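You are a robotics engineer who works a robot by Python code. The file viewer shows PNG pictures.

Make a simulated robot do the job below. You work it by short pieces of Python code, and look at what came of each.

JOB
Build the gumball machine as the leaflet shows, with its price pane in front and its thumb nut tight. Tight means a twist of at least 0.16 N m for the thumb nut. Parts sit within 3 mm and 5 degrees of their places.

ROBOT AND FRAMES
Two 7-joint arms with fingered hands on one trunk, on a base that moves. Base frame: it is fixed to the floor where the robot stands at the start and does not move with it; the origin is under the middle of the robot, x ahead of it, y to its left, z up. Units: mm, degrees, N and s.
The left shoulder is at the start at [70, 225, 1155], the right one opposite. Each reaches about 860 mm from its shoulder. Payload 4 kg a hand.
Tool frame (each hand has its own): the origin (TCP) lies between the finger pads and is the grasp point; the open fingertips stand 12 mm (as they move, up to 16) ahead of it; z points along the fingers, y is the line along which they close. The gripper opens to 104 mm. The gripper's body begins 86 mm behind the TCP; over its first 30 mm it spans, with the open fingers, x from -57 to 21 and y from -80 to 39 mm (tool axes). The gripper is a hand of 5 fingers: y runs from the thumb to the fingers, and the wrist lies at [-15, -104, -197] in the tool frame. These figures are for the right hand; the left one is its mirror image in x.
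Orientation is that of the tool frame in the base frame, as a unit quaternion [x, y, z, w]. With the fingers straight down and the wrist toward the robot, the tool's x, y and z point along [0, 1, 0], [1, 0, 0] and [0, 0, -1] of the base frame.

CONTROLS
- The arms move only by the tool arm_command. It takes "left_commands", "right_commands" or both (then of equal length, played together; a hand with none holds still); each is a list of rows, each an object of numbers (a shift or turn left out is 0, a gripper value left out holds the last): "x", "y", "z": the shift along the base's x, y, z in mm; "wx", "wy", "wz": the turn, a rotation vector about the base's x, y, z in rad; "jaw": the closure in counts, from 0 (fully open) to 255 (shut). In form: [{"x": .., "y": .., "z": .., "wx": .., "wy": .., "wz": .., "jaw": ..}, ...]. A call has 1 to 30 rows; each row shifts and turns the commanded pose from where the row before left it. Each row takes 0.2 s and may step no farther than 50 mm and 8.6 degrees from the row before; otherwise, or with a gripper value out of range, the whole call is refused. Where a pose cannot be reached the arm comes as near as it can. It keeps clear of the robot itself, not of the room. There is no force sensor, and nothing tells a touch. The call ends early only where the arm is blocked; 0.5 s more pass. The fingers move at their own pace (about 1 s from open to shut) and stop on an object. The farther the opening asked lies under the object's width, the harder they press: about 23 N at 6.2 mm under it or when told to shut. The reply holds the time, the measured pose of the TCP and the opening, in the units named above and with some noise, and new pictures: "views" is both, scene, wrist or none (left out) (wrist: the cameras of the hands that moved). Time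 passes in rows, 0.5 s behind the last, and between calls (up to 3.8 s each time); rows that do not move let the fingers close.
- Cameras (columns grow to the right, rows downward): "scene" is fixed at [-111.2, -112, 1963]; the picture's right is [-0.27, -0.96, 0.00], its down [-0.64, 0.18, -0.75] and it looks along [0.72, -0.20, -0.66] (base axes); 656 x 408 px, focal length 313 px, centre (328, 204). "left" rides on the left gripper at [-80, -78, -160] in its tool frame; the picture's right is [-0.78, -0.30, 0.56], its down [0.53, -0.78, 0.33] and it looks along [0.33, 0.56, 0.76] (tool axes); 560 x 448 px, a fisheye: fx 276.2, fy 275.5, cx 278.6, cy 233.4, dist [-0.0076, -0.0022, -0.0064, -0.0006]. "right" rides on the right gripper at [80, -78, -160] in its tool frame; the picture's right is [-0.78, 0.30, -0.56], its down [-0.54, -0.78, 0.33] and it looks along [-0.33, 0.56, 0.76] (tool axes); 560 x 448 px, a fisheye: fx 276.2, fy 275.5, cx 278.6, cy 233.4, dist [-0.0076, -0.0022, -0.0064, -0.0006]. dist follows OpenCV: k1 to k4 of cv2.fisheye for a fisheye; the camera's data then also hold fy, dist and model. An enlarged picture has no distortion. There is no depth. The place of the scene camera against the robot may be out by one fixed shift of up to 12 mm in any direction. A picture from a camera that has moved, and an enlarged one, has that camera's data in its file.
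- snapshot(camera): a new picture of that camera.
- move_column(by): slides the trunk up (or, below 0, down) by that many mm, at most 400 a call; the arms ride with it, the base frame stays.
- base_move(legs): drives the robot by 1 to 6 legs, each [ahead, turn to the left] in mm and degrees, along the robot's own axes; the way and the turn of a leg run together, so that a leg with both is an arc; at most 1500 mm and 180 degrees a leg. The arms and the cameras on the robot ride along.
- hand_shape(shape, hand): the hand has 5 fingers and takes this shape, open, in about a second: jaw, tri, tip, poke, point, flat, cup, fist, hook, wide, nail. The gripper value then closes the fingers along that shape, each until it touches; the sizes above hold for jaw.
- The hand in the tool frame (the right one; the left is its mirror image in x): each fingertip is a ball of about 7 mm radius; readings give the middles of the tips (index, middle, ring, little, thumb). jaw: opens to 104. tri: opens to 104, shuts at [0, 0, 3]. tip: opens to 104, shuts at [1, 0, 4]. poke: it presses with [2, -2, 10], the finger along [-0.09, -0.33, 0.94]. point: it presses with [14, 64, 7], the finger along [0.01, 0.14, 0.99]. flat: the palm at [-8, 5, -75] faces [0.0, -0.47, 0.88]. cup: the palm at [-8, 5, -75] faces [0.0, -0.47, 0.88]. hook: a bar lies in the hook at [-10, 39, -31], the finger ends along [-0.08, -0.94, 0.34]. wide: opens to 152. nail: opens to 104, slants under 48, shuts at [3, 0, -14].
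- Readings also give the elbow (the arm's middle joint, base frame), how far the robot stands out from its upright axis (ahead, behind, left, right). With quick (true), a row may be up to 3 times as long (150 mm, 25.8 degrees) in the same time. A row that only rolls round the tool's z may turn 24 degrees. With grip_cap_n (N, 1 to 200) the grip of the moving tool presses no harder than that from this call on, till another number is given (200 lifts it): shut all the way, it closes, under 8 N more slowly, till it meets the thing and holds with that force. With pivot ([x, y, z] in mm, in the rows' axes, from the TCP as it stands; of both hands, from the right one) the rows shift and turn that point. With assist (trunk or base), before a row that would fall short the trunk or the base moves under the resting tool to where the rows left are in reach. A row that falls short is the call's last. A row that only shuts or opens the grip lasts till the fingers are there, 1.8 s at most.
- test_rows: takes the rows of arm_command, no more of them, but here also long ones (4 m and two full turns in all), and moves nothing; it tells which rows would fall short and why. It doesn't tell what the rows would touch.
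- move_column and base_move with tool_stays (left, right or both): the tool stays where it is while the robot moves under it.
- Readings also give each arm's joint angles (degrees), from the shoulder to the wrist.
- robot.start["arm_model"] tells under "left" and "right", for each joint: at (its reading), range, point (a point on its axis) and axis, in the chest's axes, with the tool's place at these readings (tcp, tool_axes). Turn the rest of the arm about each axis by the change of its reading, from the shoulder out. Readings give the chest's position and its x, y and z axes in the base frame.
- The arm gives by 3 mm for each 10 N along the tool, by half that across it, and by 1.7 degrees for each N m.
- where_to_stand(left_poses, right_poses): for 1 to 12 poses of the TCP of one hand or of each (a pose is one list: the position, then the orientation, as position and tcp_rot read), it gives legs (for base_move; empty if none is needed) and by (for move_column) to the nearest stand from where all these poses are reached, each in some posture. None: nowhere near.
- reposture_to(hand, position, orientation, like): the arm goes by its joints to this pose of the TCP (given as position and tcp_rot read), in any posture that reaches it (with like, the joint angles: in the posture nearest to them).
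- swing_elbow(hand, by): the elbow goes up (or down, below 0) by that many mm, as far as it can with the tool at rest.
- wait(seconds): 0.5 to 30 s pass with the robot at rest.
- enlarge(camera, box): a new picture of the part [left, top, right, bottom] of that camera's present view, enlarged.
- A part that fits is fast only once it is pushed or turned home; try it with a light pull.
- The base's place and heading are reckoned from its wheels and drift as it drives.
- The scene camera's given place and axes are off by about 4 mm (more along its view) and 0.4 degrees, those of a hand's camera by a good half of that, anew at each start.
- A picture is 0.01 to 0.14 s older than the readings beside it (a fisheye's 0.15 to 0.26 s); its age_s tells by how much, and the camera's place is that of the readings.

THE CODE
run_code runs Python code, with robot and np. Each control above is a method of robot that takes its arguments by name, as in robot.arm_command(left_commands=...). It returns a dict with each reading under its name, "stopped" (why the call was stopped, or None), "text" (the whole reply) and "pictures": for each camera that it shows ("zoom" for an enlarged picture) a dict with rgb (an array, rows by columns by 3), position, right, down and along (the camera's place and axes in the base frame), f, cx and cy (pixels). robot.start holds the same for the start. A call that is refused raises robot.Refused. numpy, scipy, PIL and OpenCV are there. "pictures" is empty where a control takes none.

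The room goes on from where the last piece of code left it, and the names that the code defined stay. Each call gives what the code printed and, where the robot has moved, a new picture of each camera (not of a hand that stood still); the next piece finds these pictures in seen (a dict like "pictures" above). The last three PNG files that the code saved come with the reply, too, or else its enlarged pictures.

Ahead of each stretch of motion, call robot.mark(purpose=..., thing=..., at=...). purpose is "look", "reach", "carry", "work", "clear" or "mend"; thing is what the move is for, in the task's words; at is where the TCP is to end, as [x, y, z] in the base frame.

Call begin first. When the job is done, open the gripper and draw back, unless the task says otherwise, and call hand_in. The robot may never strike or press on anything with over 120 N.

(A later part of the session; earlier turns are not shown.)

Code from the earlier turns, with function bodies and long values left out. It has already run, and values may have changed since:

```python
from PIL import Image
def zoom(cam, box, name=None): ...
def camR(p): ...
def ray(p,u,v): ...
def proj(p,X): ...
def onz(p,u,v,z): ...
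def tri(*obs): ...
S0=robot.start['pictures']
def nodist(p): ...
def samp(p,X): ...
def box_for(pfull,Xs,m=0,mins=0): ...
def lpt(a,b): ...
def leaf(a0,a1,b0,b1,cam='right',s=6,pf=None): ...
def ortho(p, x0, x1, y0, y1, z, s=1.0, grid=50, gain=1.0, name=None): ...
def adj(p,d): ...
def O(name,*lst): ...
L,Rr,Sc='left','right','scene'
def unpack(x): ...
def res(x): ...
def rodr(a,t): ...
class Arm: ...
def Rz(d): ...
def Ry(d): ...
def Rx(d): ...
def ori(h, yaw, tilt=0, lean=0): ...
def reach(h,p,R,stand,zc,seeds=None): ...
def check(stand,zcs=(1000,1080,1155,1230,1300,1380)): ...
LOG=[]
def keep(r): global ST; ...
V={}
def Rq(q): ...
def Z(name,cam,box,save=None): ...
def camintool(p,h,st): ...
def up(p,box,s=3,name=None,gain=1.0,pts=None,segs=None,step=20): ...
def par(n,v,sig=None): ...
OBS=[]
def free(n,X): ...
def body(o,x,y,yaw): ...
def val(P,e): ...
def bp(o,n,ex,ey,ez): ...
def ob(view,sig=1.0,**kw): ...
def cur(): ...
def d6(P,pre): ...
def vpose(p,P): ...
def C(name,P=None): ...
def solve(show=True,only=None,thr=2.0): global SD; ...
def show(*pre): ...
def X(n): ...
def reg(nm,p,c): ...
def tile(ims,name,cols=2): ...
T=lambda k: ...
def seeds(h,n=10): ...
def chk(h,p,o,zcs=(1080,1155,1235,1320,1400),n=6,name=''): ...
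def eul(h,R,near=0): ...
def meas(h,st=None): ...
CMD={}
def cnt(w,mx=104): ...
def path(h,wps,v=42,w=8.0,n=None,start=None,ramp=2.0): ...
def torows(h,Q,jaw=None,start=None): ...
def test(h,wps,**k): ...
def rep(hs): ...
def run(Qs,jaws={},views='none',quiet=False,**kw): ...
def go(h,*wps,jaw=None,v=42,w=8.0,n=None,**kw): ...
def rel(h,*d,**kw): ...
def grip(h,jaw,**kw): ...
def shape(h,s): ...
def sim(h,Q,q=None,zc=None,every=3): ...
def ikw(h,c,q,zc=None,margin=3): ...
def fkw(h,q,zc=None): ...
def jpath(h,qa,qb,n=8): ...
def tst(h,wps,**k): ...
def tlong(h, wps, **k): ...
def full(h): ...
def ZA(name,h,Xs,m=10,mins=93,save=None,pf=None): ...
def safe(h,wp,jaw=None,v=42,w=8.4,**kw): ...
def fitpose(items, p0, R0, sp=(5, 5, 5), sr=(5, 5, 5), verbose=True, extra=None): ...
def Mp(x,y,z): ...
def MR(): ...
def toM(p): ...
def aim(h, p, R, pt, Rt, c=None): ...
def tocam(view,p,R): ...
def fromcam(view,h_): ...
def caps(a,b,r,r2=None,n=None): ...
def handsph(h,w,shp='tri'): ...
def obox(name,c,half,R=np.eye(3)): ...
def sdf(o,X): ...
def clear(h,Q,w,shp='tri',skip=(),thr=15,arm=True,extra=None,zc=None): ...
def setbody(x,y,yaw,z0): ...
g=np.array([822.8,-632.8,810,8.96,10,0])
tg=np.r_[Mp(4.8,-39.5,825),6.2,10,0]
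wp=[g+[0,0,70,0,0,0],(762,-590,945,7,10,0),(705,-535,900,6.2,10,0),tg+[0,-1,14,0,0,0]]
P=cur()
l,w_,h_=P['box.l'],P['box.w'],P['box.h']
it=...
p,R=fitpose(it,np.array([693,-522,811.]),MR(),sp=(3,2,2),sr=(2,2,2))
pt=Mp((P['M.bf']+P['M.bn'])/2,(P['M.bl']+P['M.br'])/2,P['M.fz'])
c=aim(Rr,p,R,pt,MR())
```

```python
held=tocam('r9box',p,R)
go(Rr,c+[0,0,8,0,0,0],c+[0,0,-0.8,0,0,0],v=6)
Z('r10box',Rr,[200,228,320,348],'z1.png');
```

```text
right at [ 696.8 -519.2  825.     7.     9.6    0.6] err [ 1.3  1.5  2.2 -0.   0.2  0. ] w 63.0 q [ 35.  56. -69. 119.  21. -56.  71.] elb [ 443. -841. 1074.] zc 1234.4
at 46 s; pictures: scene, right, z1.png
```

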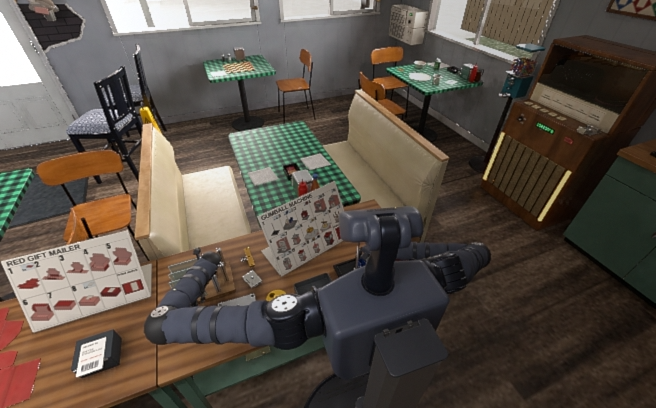

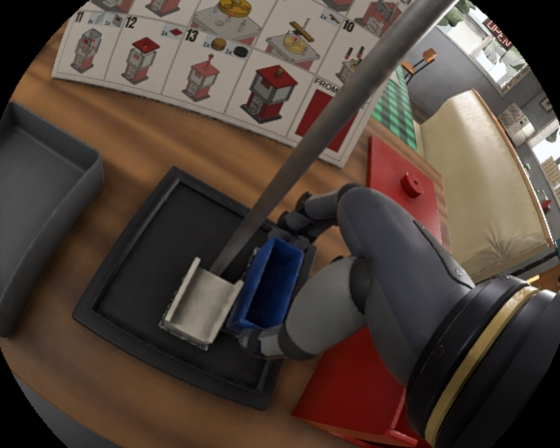

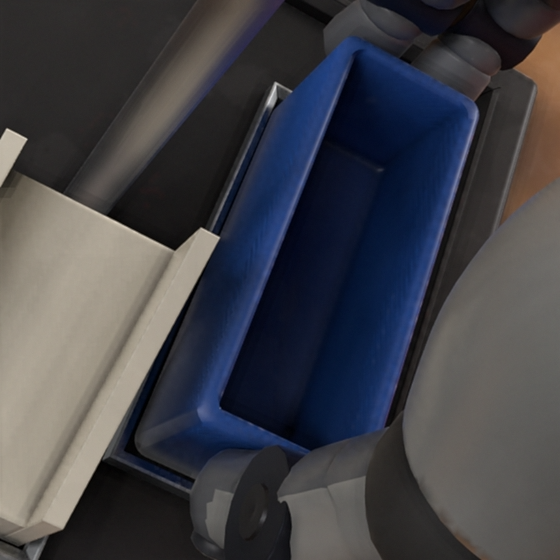

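```python
robot.mark(purpose='clear',thing='coin box',at=[690,-540,900])
grip(Rr,cnt(84,102))
Z('r11box',Rr,[200,228,320,348],'z1.png');
def totool(view,u,v,axis,val_):
    c=C(view); h=V[view]['cam']; st=LOG[V[view]['st']] if V[view]['st']>=0 else robot.start
    R=Rq(st[h+'_tcp_rot']); t=np.array(st[h+'_position']); o,d=ray(c,u,v); o=R.T@(o-t); d=R.T@d
    return o+d*(val_-o[axis])/d[axis]
Z('r11fing',Rr,[225,170,405,380],'z2.png');
```

```text
right at [ 696.  -519.4  823.8    7.     9.4    0.6] err [ 0.5  1.3  1.  -0.   0.   0. ] w 83.8 q [ 35.  56. -69. 119.  21. -55.  71.] elb [ 443. -844. 1076.] zc 1234.3
tips [[9.2, 49.8, 3.5], [-9.3, 48.9, 4.4], [-25.2, -7.6, -56.7], [-36.1, -8.7, -63.7], [-0.4, -50.7, 3.0]]
at 47 s; pictures: scene, right, z1.png, z2.png
```

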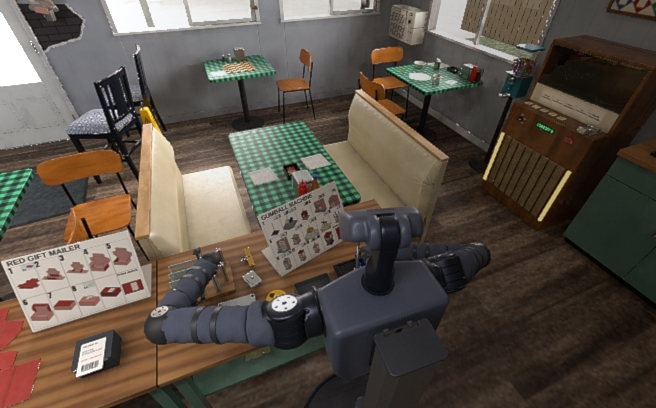

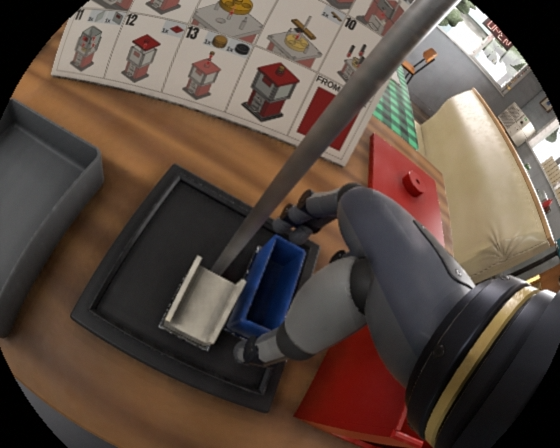

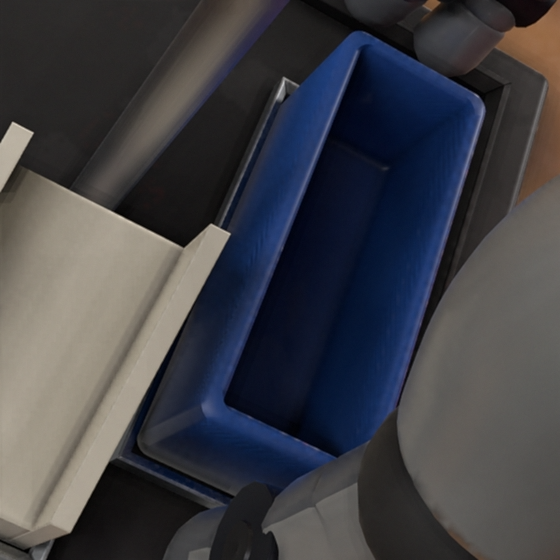

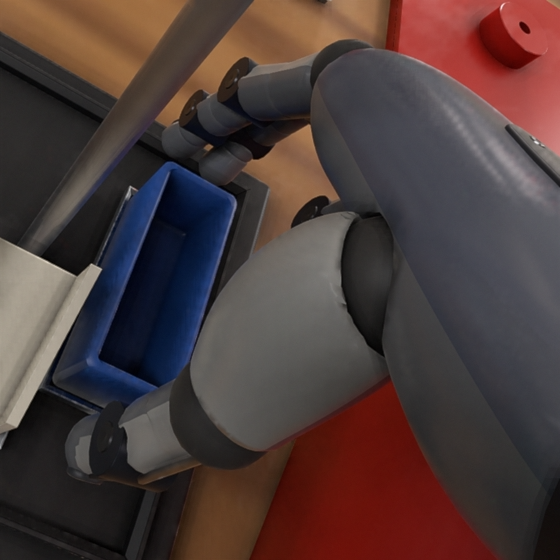

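```python
ob('r11box',xFL=(284,76),xNL=(110,459)); solve(thr=3); P=cur()
it=[('r11box',m,uv) for m,uv in [((l,w_,h_),(353,26)),((l,-w_,h_),(490,100)),((-l,w_,h_),(198,415)),((-l,w_,0),(133,451))]]
p,R=fitpose(it,pt,MR(),sp=(3,2,4),sr=(2,2,2)); print(toM(p),toM(pt))
for n,(u,v),x in [('tip',(181,138),9),('DIP',(194,108),16),('PIP',(235,78),18),('MCP',(345,62),10),('thumbIP',(108,438),9),('thumbtip',(85,445),0),('thumbMCP',(215,415),3),('thumbCMC',(375,280),3)]: print(n,totool('r11fing',u,v,0,x))
print('jaw104');
V['tmp']=dict(S0[Rr],cam=Rr,st=-1)
for n,(u,v),x in [('tip',(284,218),6),('DIP',(289,211.5),13),('PIP',(304,205.5),15),('thumbIP',(248,354),9)]:
    c_=adj(S0[Rr],d6(P,'camright')); o,d=ray(c_,u,v); R_=Rq(robot.start['right_tcp_rot']); o=R_.T@(o-robot.start['right_position']); d=R_.T@d; print(n,o+d*(x-o[0])/d[0])
```

```text
rms 0.73 n 230
pose [ 693.54 -520.17  797.9 ] rpy [-0.72  0.33  6.44] sd [0.27 0.2  0.48 0.34 0.29 0.18] 
 res [ 2.1 -0.  -1.7 -0.4 -0.3  0.1  0.2  0.3]
[  4.68 -38.41 797.9 ] [  4.91 -38.88 795.76]
tip [ 9.   48.92  2.21]
DIP [ 16.    48.42 -15.26]
PIP [ 18.    45.45 -39.93]
MCP [ 10.    35.26 -76.32]
thumbIP [  9.   -52.34 -21.62]
thumbtip [  0.   -51.17   8.16]
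thumbMCP [  3.   -45.18 -51.54]
thumbCMC [  3.   -22.07 -88.27]
jaw104
tip [ 6.   64.79 12.9 ]
DIP [13.   55.84 -8.02]
PIP [ 15.    46.69 -32.81]
thumbIP [  9.   -55.5  -16.71]
at 47 s; pictures: none, as the robot has not moved
```

```python
obox('box',Mp(4.8,-38.8,813),(35,14,18),MR()); obox('door',(651,190,802),(6,37,22),Rz(111.7)); obox('deck',(620,40,812),(75,75,32),Rz(3.2)); obox('rack',(810,215,840),(80,125,60),Rz(7))
TB=-45
def twohand(x,y,z0,yaw,roll=0,pitch=0):
    R=Rz(yaw)@Ry(pitch)@Rx(roll); o=np.array([x,y,z0]); out={}
    for h,s in ((L,1),(Rr,-1)):
        out[h]=np.r_[o+R@[5.5,s*60.3,95],eul(h,R@ori(h,-90*s,TB,0),-90*s)]
    return out
bx,by,byaw=P['bod.x'],P['bod.y'],P['bod.yaw']
G=twohand(bx,by,780.7,byaw); print(G)
pre={h:G[h]+[-14,1.3,42,0,0,0] for h in G}
wr=[CMD[Rr]+[0,-1,50,0,0,0],(680,-600,950,35,-12,0),pre[Rr]+[-5,5,15,-5,3,0],pre[Rr]]
wl=[(648,150,950,95,0,0),(630,-150,950,10,-15,0),(585,-440,950,-70,-40,0),pre[L]+[-30,15,25,5,0,0],pre[L]]
QL=path(L,wl,w=8.5);QR=path(Rr,wr); print(len(QL),len(QR))
clear(L,QL,40,thr=25);clear(Rr,QR,84,thr=20)
def tboth(Qs):
    N=max(len(Q) for Q in Qs.values()); idx=np.unique(np.linspace(0,N-1,min(N,30)).round().astype(int))
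    r=robot.test_rows(**{h+'_commands':torows(h,np.array(list(Q)+[Q[-1]]*(N-len(Q)))[idx]) for h,Q in Qs.items()}); print('\n'.join(l for l in r['text'].split('\n') if 'fingertips' not in l)); return 'every row' in r['text']
tboth({L:QL,Rr:QR})
seq=[(bx,by,780.7,byaw),(bx,by,900,byaw),(bx,by,1090,byaw),(P['M.x'],P['M.y'],1090,P['M.yaw']),(P['M.x'],P['M.y'],940,P['M.yaw']),(P['M.x'],P['M.y'],796,P['M.yaw'])]
Qs={h:np.vstack([np.array(list(Q)+[Q[-1]]*(len(QL)-len(Q)))[2::3],[Q[-1]],[twohand(*s)[h] for s in seq]]) for h,Q in ((L,QL),(Rr,QR))}
tboth(Qs)
```

```text
{'left': array([ 688.31, -607.26,  875.7 ,  -95.46,  -45.  ,    0.  ]), 'right': array([ 676.85, -727.32,  875.7 ,   84.54,  -45.  ,    0.  ])}
29 15
clear: fing/bodyL 24@28
clear: thumb/box 5@0, fing/box 9@0, thumb/chute 16@0
every row is in reach
every row is in reach
at 47 s; pictures: scene
```

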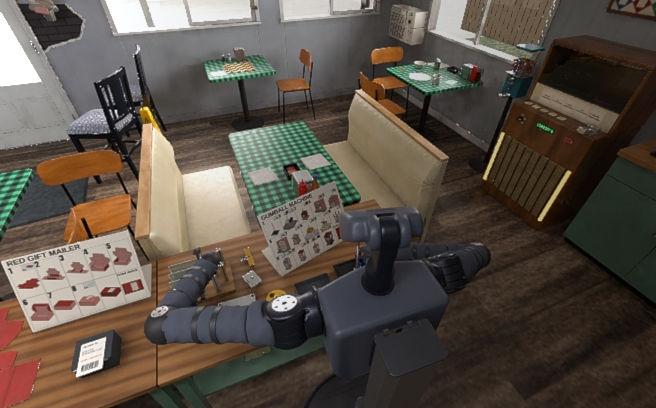

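```python
robot.mark(purpose='reach',thing='red body',at=G[Rr][:3].round().tolist())
QR=path(Rr,wr,n=20)
run({L:QL,Rr:QR},{L:cnt(28,102),Rr:[JAWR for JAWR in [cnt(84,102)]*5+[cnt(28,102)]]})
```

```text
left at [ 675.3 -605.9  917.   -95.5  -44.7    0.1] err [ 1.   0.1 -0.7 -0.   0.3  0.1] w 26.8 q [ 60.  -6. -93.  92.  15. -55.  -0.] elb [ 576. -178. 1069.] zc 1234.3
right at [ 663.9 -726.4  918.    84.5  -45.1   -0.1] err [ 1.1 -0.4  0.3 -0.  -0.1 -0.1] w 30.6 q [  0. 104. -48. 120.  44.  16. -32.] elb [ 336. -905. 1300.] zc 1234.3
at 54 s; pictures: scene, right, left
```

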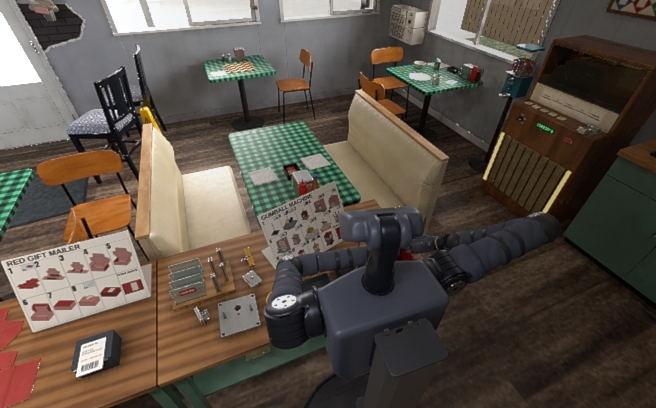

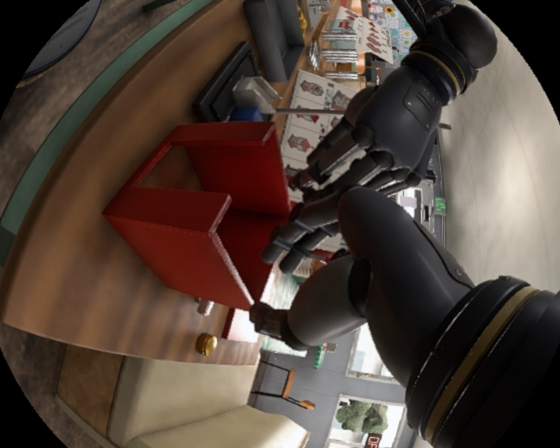

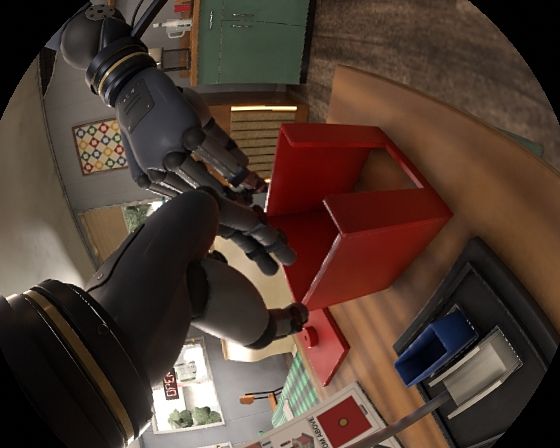

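```python
Z('l12body',L,[260,115,460,315]);Z('r12body',Rr,[95,115,295,315])
tile([up(V['l12body'],[0,0,560,560],1.6,gain=1.6,step=50),up(V['r12body'],[0,0,560,560],1.6,gain=1.6,step=50)],'z1.png')
Z('l12top',L,[270,115,390,245],'z2.png');Z('l12base',L,[385,290,530,425],'z3.png');
```

```text
at 54 s; pictures: z1.png, z2.png, z3.png
```

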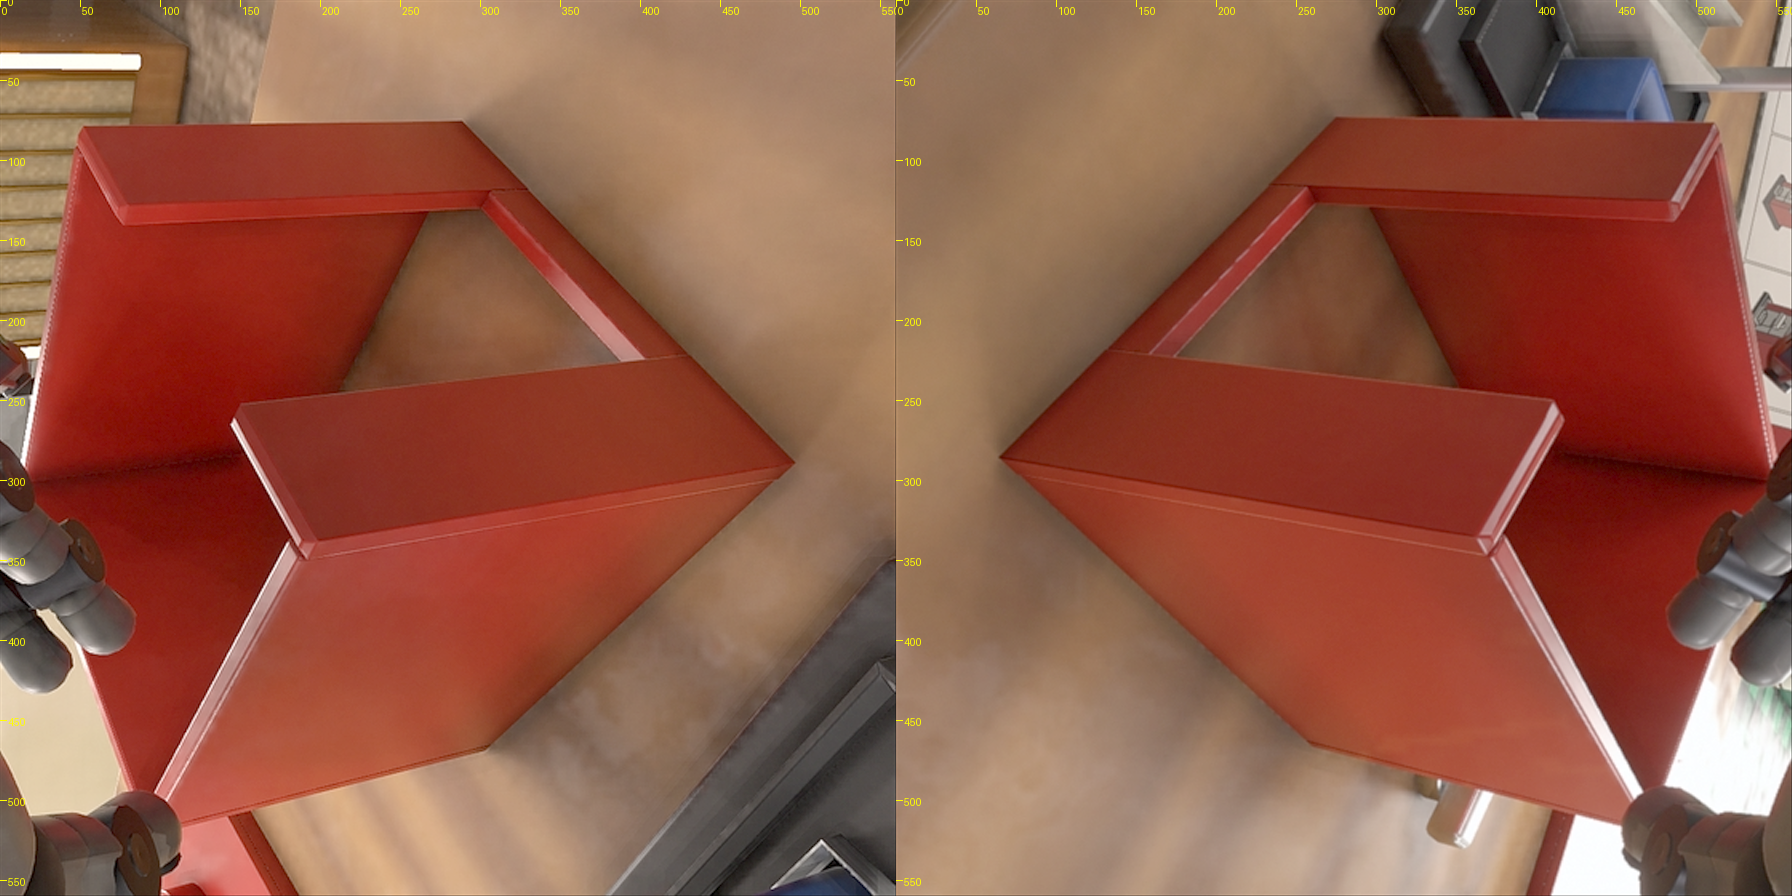

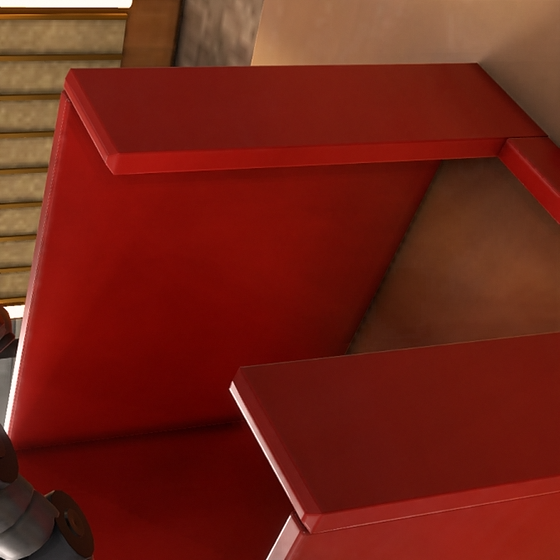

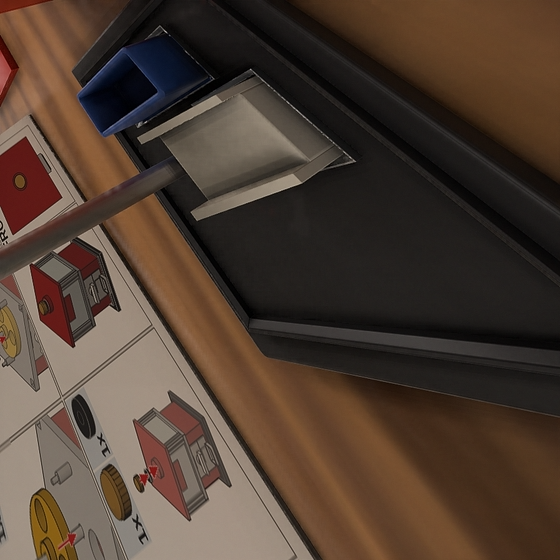

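```python
OBS[:]=[o for o in OBS if not(o[0] in('boNL','boNR','boSL','boSR'))]
par('bod.hc',107);par('bod.t',4)
for n,y in [('boOL','bod.a'),('boOR','-bod.a'),('boIL','bod.s'),('boIR','-bod.s')]: bp('bod',n,'-bod.a',y,T('bod.hc'))
bp('bod','bosRb',lambda P:-P['bod.a']+P['bod.t'],'-bod.s',T('bod.sill'));bp('bod','bosLb',lambda P:-P['bod.a']+P['bod.t'],'bod.s',T('bod.sill'))
ob('l12body',boNLb=(496.9,289.4),boNRb=(288.8,75.6),boFLb=(305,467.5),boOL=(197.5,339.4),boIL=(150.6,251.9),boOR=(53.1,79.4),boIR=(79.4,130),bosR=(306.3,119.4),bosL=(403.8,224.4),bosRb=(301.3,129.4))
ob('r12body',boNRb=(65,285.6),boNLb=(275,73.1),boFRb=(257.5,464.4),boOR=(363.1,336.3),boIR=(410.6,249.4),boOL=(510.6,77.5),boIL=(484.4,127.5),bosL=(257.5,116.9),bosR=(158.8,221.3),bosLb=(262.5,126.9))
ob('l12base',cNL=(356,161),cNR=(250,69),xNR=(159,26),xNL=(216,79))
solve(thr=2.5);show('cam','tz','bod','M.');P=cur()
```

```text
rms 0.72 n 248
  big ('rFR', 'r1pock') [0.9 2.7]
  big ('c2', 'l1coin') [-2.9 -1.3]
  big ('doFN', 'l1door') [ 1.5 -2.9]
  big ('xNL', 'r9box') [ 2.5 -0.4]
  big ('xFL', 'r11box') [-2.5  1. ]
camleft.0=0.07±0.54 camleft.1=-0.65±0.36 camleft.2=-1.34±0.59 camleft.3=-0.06±0.06 camleft.4=0.14±0.06 camleft.5=-0.17±0.06 camright.0=2.46±0.47 camright.1=0.47±0.39 camright.2=0.25±0.72 camright.3=-0.18±0.07 camright.4=0.22±0.06 camright.5=0.08±0.07 camscene.0=4.90±3.36 camscene.1=1.82±3.73 camscene.2=-1.15±1.93 camscene.3=-0.49±0.15 camscene.4=-0.44±0.13 camscene.5=-0.10±0.08
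tz=780.33±0.67
bod.x=677.43±0.49 bod.y=-667.19±0.40 bod.yaw=-5.44±0.11 bod.a=62.61±0.13 bod.h=109.56±0.81 bod.s=30.69±0.15 bod.sill=12.13±0.27 bod.hc=108.59±0.27 bod.t=4.35±0.31
M.x=685.35±0.42 M.y=-482.91±0.29 M.yaw=6.14±0.09 M.rz=800.62±0.69 M.top=1074.05±0.76 M.cf=-8.59±0.23 M.cn=-51.94±0.21 M.cw=18.62±0.06 M.bf=42.34±0.26 M.bn=-32.95±0.21 M.bl=-21.97±0.16 M.br=-55.62±0.17 M.rim=67.27±0.17 M.rimz=800.02±0.81 M.fz=795.75±0.71
at 54 s; pictures: none, as the robot has not moved
```

```python
def twohand(x,y,z0,yaw,roll=0,pitch=0):
    R=Rz(yaw)@Ry(pitch)@Rx(roll); o=np.array([x,y,z0]); out={}
    for h,s in ((L,1),(Rr,-1)):
        out[h]=np.r_[o+R@[5.5,s*60.5,95],eul(h,R@ori(h,-90*s,TB,0),-90*s)]
    return out
bx,by,byaw=P['bod.x'],P['bod.y'],P['bod.yaw']
G=twohand(bx,by,780.4,byaw)
run({h:path(h,[G[h]],n=4) for h in G})
r=keep(robot.arm_command(left_commands=[{'jaw':255}],right_commands=[{'jaw':255}],grip_cap_n=20,views='none')); rep([L,Rr]); print(r['left_fingertips'],r['right_fingertips'])
```

```text
left at [ 689.  -606.6  874.1  -95.3  -44.7    0. ] err [ 0.4  0.9 -1.3  0.1  0.3  0. ] w 26.8 q [ 54.  -6. -92.  85.  12. -49.  -4.] elb [ 556. -178. 1041.] zc 1234.7
right at [ 676.8 -728.4  877.1   84.5  -45.1   -0.1] err [-0.4 -0.5  1.7 -0.1 -0.1 -0.1] w 30.6 q [ -9.  95. -38. 113.  32.  14. -25.] elb [ 346. -909. 1251.] zc 1234.7
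left at [ 689.5 -606.7  874.4  -95.4  -44.7    0.1] err [ 0.9  0.8 -1.   0.1  0.3  0.1] w 0.0 q [ 54.  -6. -92.  85.  12. -49.  -4.] elb [ 556. -178. 1041.] zc 1234.7
right at [ 677.  -727.5  876.7   84.5  -45.2   -0.2] err [-0.2  0.4  1.3 -0.1 -0.2 -0.2] w 3.0 q [ -9.  95. -38. 113.  33.  13. -25.] elb [ 342. -912. 1249.] zc 1234.7
[[-10.0, 5.4, 4.1], [8.3, 6.6, 3.9], [25.1, -5.1, -65.8], [37.7, -4.5, -69.5], [0.1, -7.2, 3.9]] [[8.7, 9.1, 3.8], [-8.8, 8.8, 2.4], [-24.8, -6.4, -63.5], [-36.3, -7.4, -68.2], [0.6, -5.5, 1.7]]
at 58 s; pictures: scene, right, left
```

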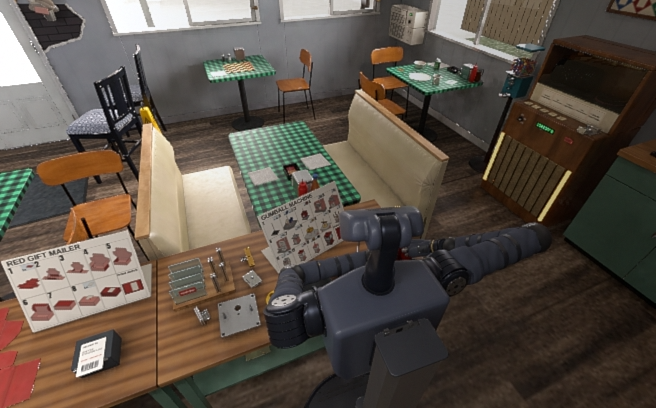

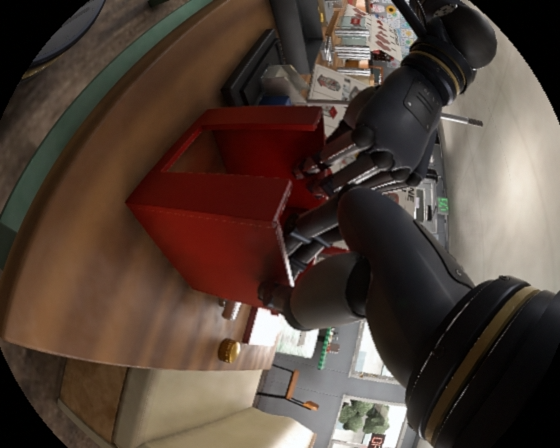

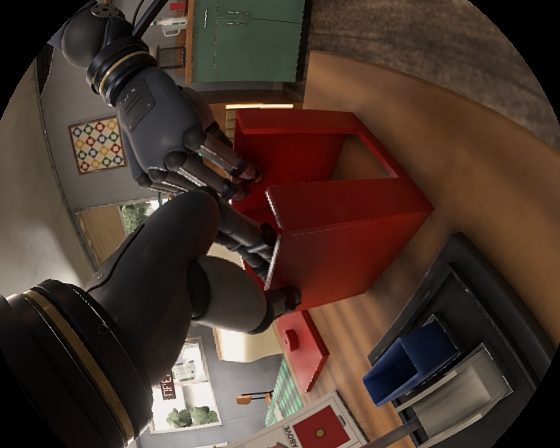

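```python
robot.mark(purpose='carry',thing='red body',at=twohand(P['M.x'],P['M.y'],796,P['M.yaw'])[Rr][:3].round().tolist())
OBJ=np.array([bx,by,780.4,byaw,0,0])
def gotwo(*wps,v=30,n=None,dry=False):
    global OBJ
    Q=path(L,wps,start=OBJ,v=v,w=4,n=n); T_=[twohand(*c) for c in Q]; Qs={h:np.array([t[h] for t in T_]) for h in (L,Rr)}
    ok=tboth(Qs)
    if ok and not dry: run(Qs); OBJ=Q[-1].copy()
    return Qs
Z('l13body',L,[230,100,440,320]);Z('r13body',Rr,[120,100,330,320])
gotwo(OBJ+[0,0,60,0,0,0],v=20)
Z('l14body',L,[230,100,440,320]);Z('r14body',Rr,[120,100,330,320])
tile([Image.fromarray(V[k]['rgb']) for k in('l13body','l14body','r13body','r14body')],'z1.png')
```

```text
every row is in reach
left at [ 689.9 -607.5  936.3  -95.3  -44.7    0. ] err [ 1.3 -0.   0.9  0.1  0.3  0. ] w 0.0 q [ 59.  -6. -88.  91.  18. -56.  -6.] elb [ 573. -180. 1067.] zc 1236.5
right at [ 677.3 -727.5  937.    84.5  -45.2   -0.2] err [ 0.1  0.4  1.6 -0.1 -0.2 -0.2] w 2.8 q [ -5. 107. -41. 119.  43.  16. -28.] elb [ 347. -899. 1318.] zc 1236.5
at 59 s; pictures: scene, right, left, z1.png
```

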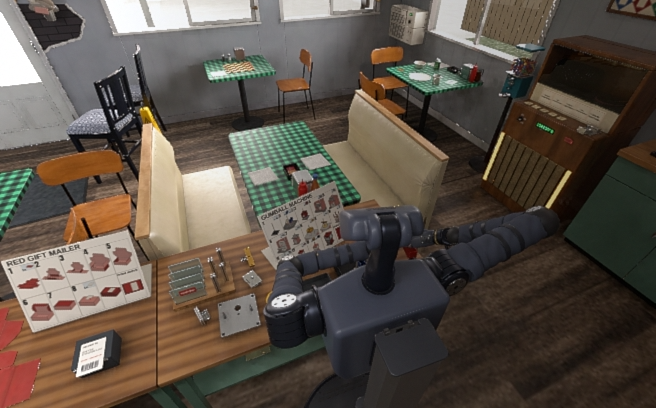

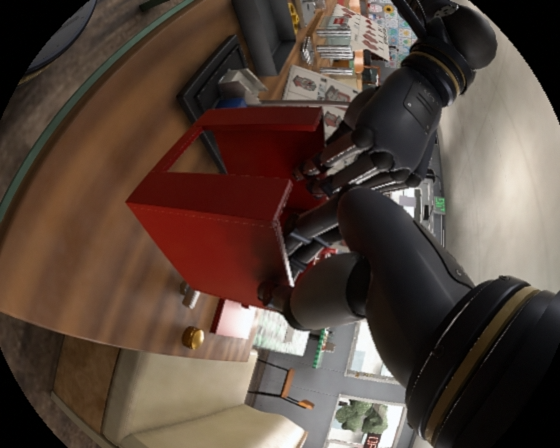

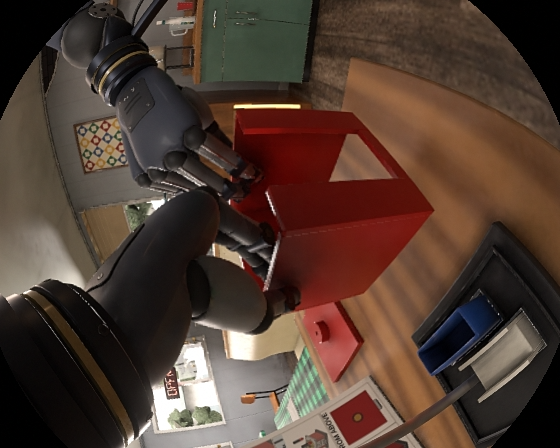

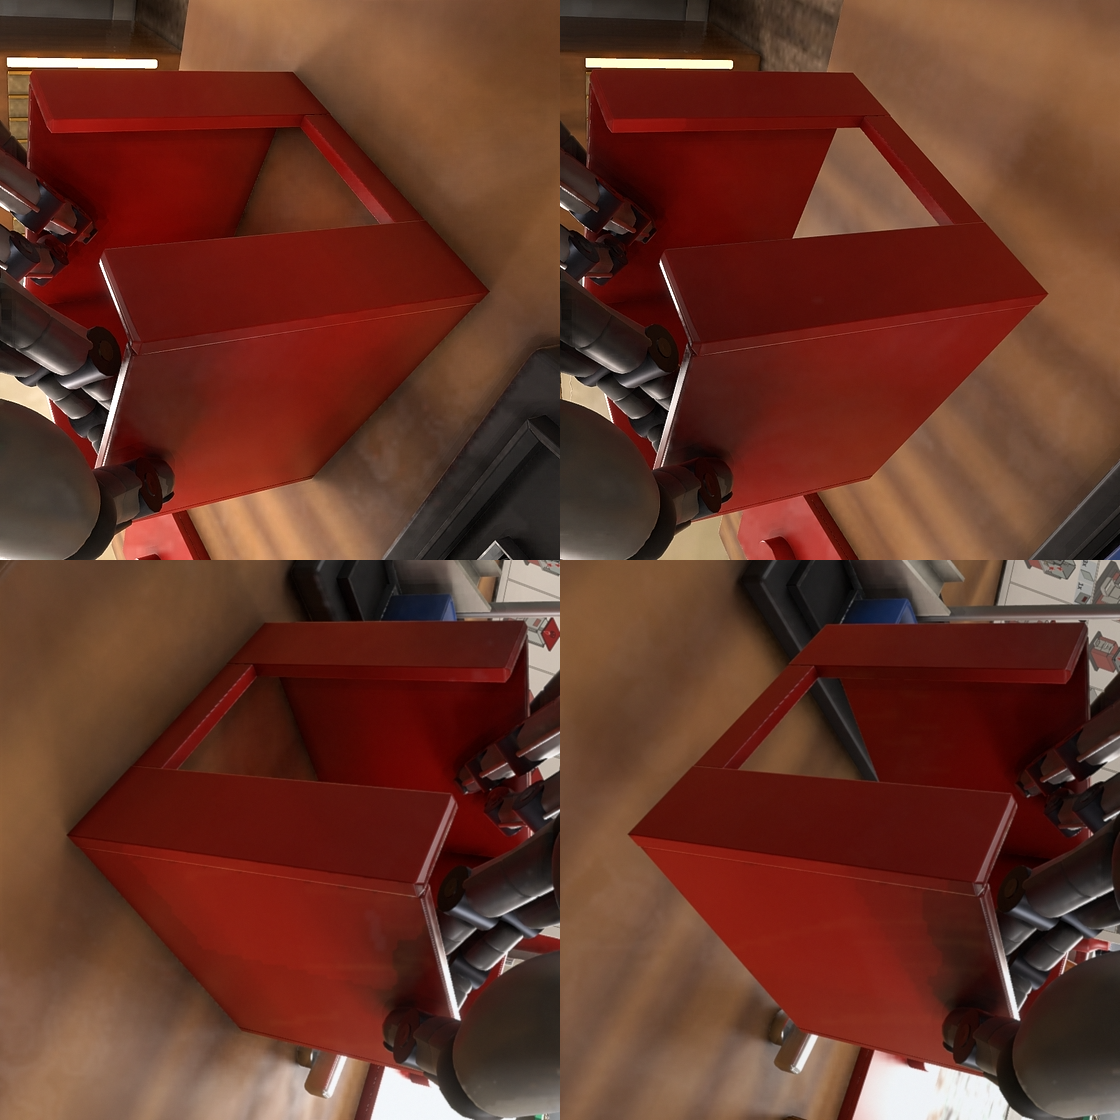

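```python
mx,my,myaw=P['M.x'],P['M.y'],P['M.yaw']
wp=[(bx,by,1020,byaw,0,0),(bx+1,by+25,1092,byaw+2,0,0),(mx-1,my-25,1096,myaw-2,0,0),(mx,my,1030,myaw,0,0),(mx,my,815,myaw,0,0)]
Q=path(L,wp,start=OBJ,v=32,w=4); print(len(Q)); print(Q[5:19,:4].round(0))
```

```text
23
[[ 677. -667. 1003.   -5.]
 [ 677. -666. 1035.   -5.]
 [ 678. -658. 1067.   -5.]
 [ 678. -641. 1092.   -3.]
 [ 680. -608. 1094.   -1.]
 [ 681. -576. 1095.    0.]
 [ 683. -544. 1096.    2.]
 [ 684. -511. 1096.    4.]
 [ 685. -492. 1073.    5.]
 [ 685. -484. 1042.    6.]
 [ 685. -483. 1009.    6.]
 [ 685. -483.  977.    6.]
 [ 685. -483.  945.    6.]
 [ 685. -483.  912.    6.]]
at 59 s; pictures: none, as the robot has not moved
```

```python
gotwo(*wp,v=32);
```

```text
every row is in reach
left at [ 683.9 -421.2  910.2  -83.9  -44.8   -0.1] err [-0.4  1.   0.2 -0.   0.2 -0.1] w 0.0 q [  72.   19. -108.  118.    7.  -60.   24.] elb [ 589.  -30. 1130.] zc 1236.6
right at [ 698.2 -542.5  910.9   95.9  -45.     0.1] err [ 0.9 -0.   0.9 -0.3  0.   0.1] w 2.5 q [-67. 122.  22. 125. -54. -18.  76.] elb [ 499. -852. 1286.] zc 1236.6
at 65 s; pictures: scene, right, left
```

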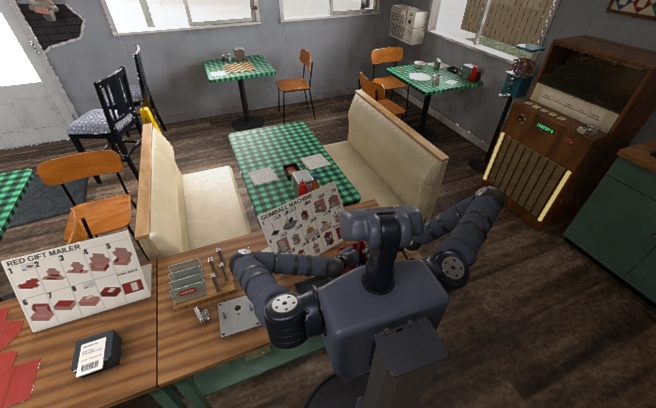

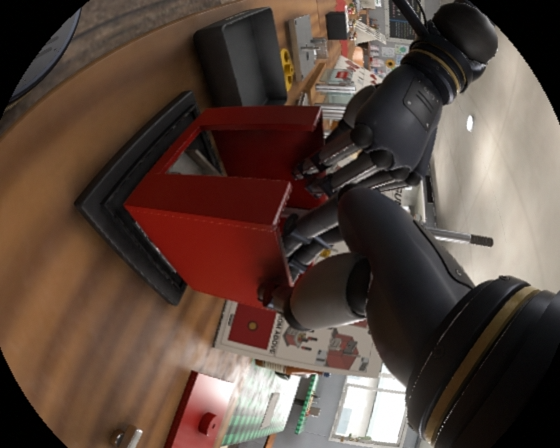

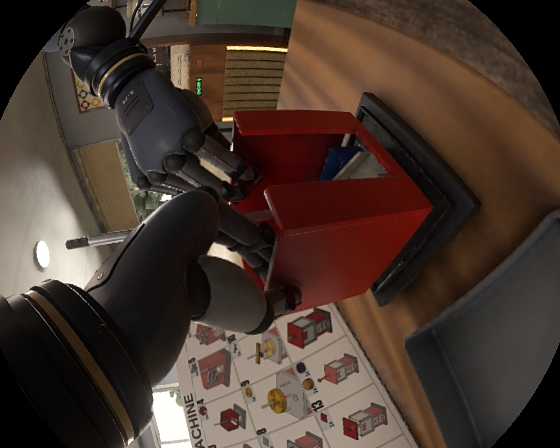

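```python
Z('l15body',L,[290,85,490,325]);Z('r15body',Rr,[70,85,270,325])
tile([up(V['l15body'],[0,0,560,560],1.6,gain=2,step=50),up(V['r15body'],[0,0,560,560],1.6,gain=2,step=50)],'z1.png')
```

```text
at 65 s; pictures: z1.png
```

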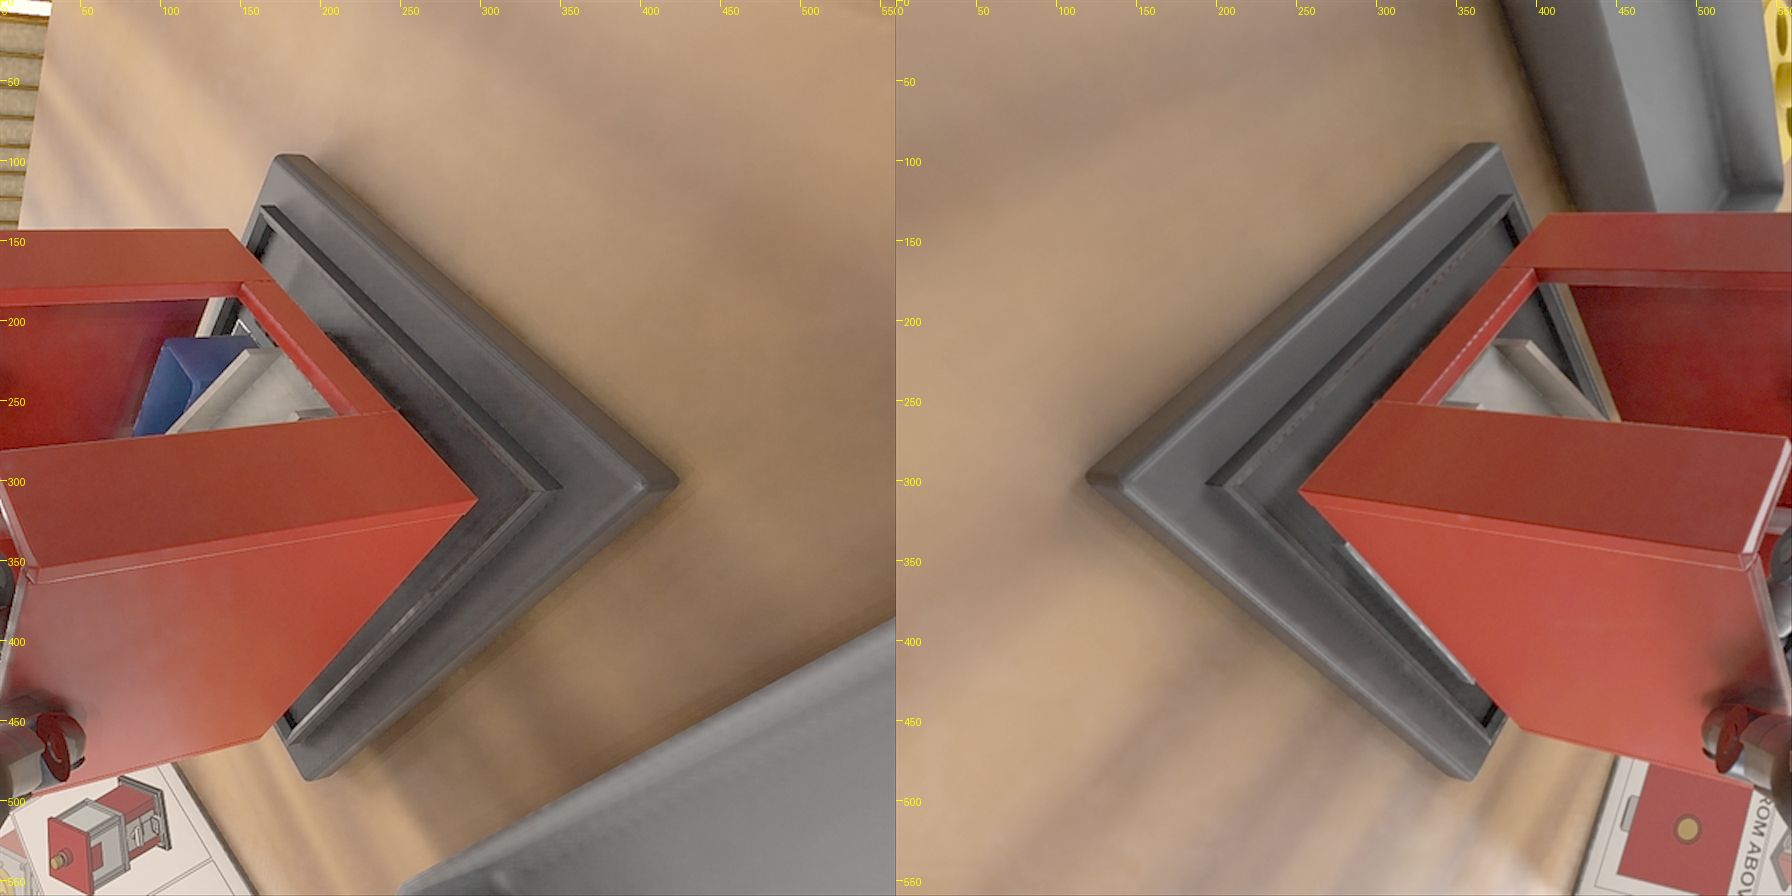

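```python
bp('M','rNLb','-M.rim','M.rim','M.fz');bp('M','rNRb','-M.rim','-M.rim','M.fz')
OBS[:]=[o for o in OBS if (o[0],o[1])!=('rFR','r1pock')]
ob('l15body',rNR=(162.5,128.8),rNL=(339.4,306.3),rFL=(181.3,464.4),rNLb=(351.3,305.6),rNRb=(171.9,128.1))
ob('r15body',rNL=(386.9,121.9),rNR=(205,303.1),rFR=(373.1,463.8),rNRb=(193.8,301.9))
solve(thr=2.5);show('M.');P=cur()
a,s_,hc,sl=P['bod.a'],P['bod.s'],P['bod.hc'],P['bod.sill']
BM=dict(NLb=(-a,a,0),NRb=(-a,-a,0),FLb=(a,a,0),FRb=(a,-a,0),sR=(-a,-s_,sl),sL=(-a,s_,sl),OL=(-a,a,hc),OR=(-a,-a,hc),IL=(-a,s_,hc),IR=(-a,-s_,hc))
def items(view,M_,**kw): return [(view,M_[k],uv) for k,uv in kw.items()]
it=items('l15body',BM,NLb=(298.8,311.9),NRb=(141.9,143.1),FLb=(163.8,460.6),sR=(153.1,176.3),sL=(225,258.8),OL=(23.8,355))+items('r15body',BM,NRb=(251.3,306.3),NLb=(408.1,132.5),FRb=(390.6,455),sL=(397.5,167.5),sR=(326.9,252.5),OR=(528.1,345.6),IR=(556.3,272.5))
p,R=fitpose(it,OBJ[:3],MR()); print(toM(p))
Z('l15rod',L,[45,200,138,293]);Z('r15rod',Rr,[420,195,513,288]);tile([Image.fromarray(V[k]['rgb']) for k in('l15rod','r15rod')],'z1.png')
```

```text
rms 0.72 n 256
  big ('c2', 'l1coin') [-2.9 -1.3]
  big ('doFN', 'l1door') [ 1.6 -2.9]
  big ('xNL', 'r9box') [ 2.6 -0.4]
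  big ('rFR', 'r15body') [-2.5  0.3]
M.x=684.86±0.35 M.y=-482.75±0.25 M.yaw=6.14±0.08 M.rz=801.12±0.57 M.top=1074.53±0.69 M.cf=-8.36±0.22 M.cn=-51.69±0.19 M.cw=18.61±0.06 M.bf=42.51±0.24 M.bn=-32.72±0.20 M.bl=-21.97±0.16 M.br=-55.60±0.16 M.rim=67.14±0.14 M.rimz=801.60±0.60 M.fz=796.22±0.58
pose [ 684.63 -481.32  814.76] rpy [-0.13  0.35  6.46] sd [0.18 0.24 0.2  0.11 0.13 0.13] 
 res [ 1.  -0.3  0.9 -0.7 -0.4  1.5 -1.1 -0.5 -0.3 -0.2  0.7  0.1  0.5 -0.7 -0.6  1.   0.5  1.   1.  -0.  -0.6 -0.8 -0.6  0.6  0.9  0.8]
[ -0.08   1.45 814.76]
at 65 s; pictures: z1.png
```

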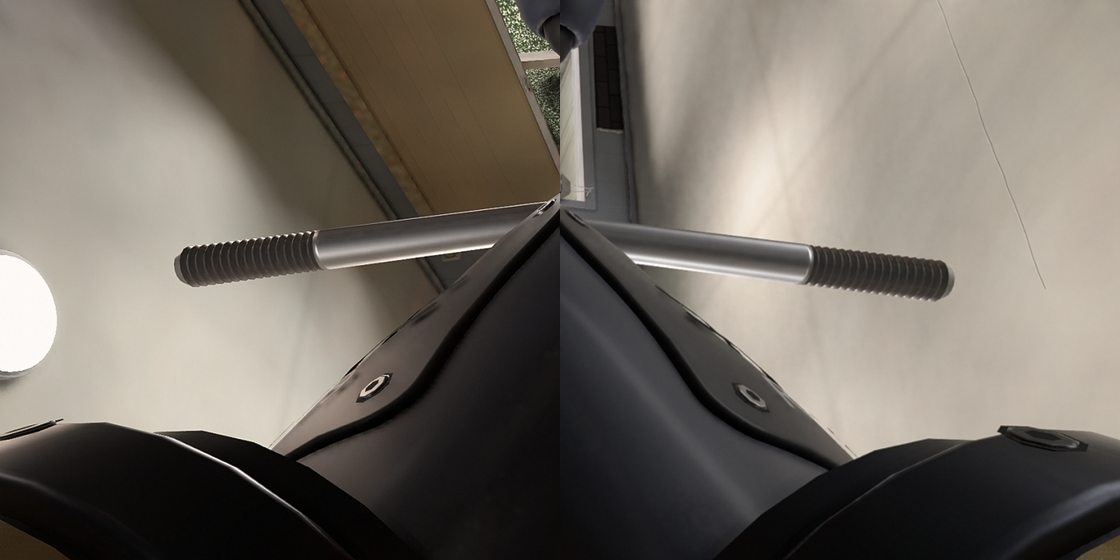

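```python
d=Mp(0,0,P['M.fz'])-p; print(d)
t1=OBJ+[d[0],d[1],-8,-0.3,0,-0.0]; t2=t1.copy(); t2[2]=OBJ[2]+d[2]-0.7
gotwo(t1,t2,v=5)
Z('l16body',L,[290,85,490,325]);Z('r16body',Rr,[70,85,270,325])
tile([up(V['l16body'],[0,0,560,560],1.6,gain=2,step=50),up(V['r16body'],[0,0,560,560],1.6,gain=2,step=50)],'z1.png')
```

```text
[  0.23  -1.44 -18.54]
every row is in reach
left at [ 685.7 -423.   892.   -84.5  -44.7   -0.1] err [ 0.8  0.6  1.2 -0.3  0.3 -0.1] w 0.0 q [  70.   19. -108.  116.    5.  -58.   24.] elb [ 586.  -33. 1118.] zc 1232.7
right at [ 697.4 -543.8  892.2   95.9  -45.    -0.1] err [ 0.2  0.2  1.4  0.1  0.  -0.1] w 2.4 q [-66. 131.  14. 124. -63. -28.  89.] elb [ 529. -820. 1304.] zc 1232.7
at 67 s; pictures: scene, right, left, z1.png
```

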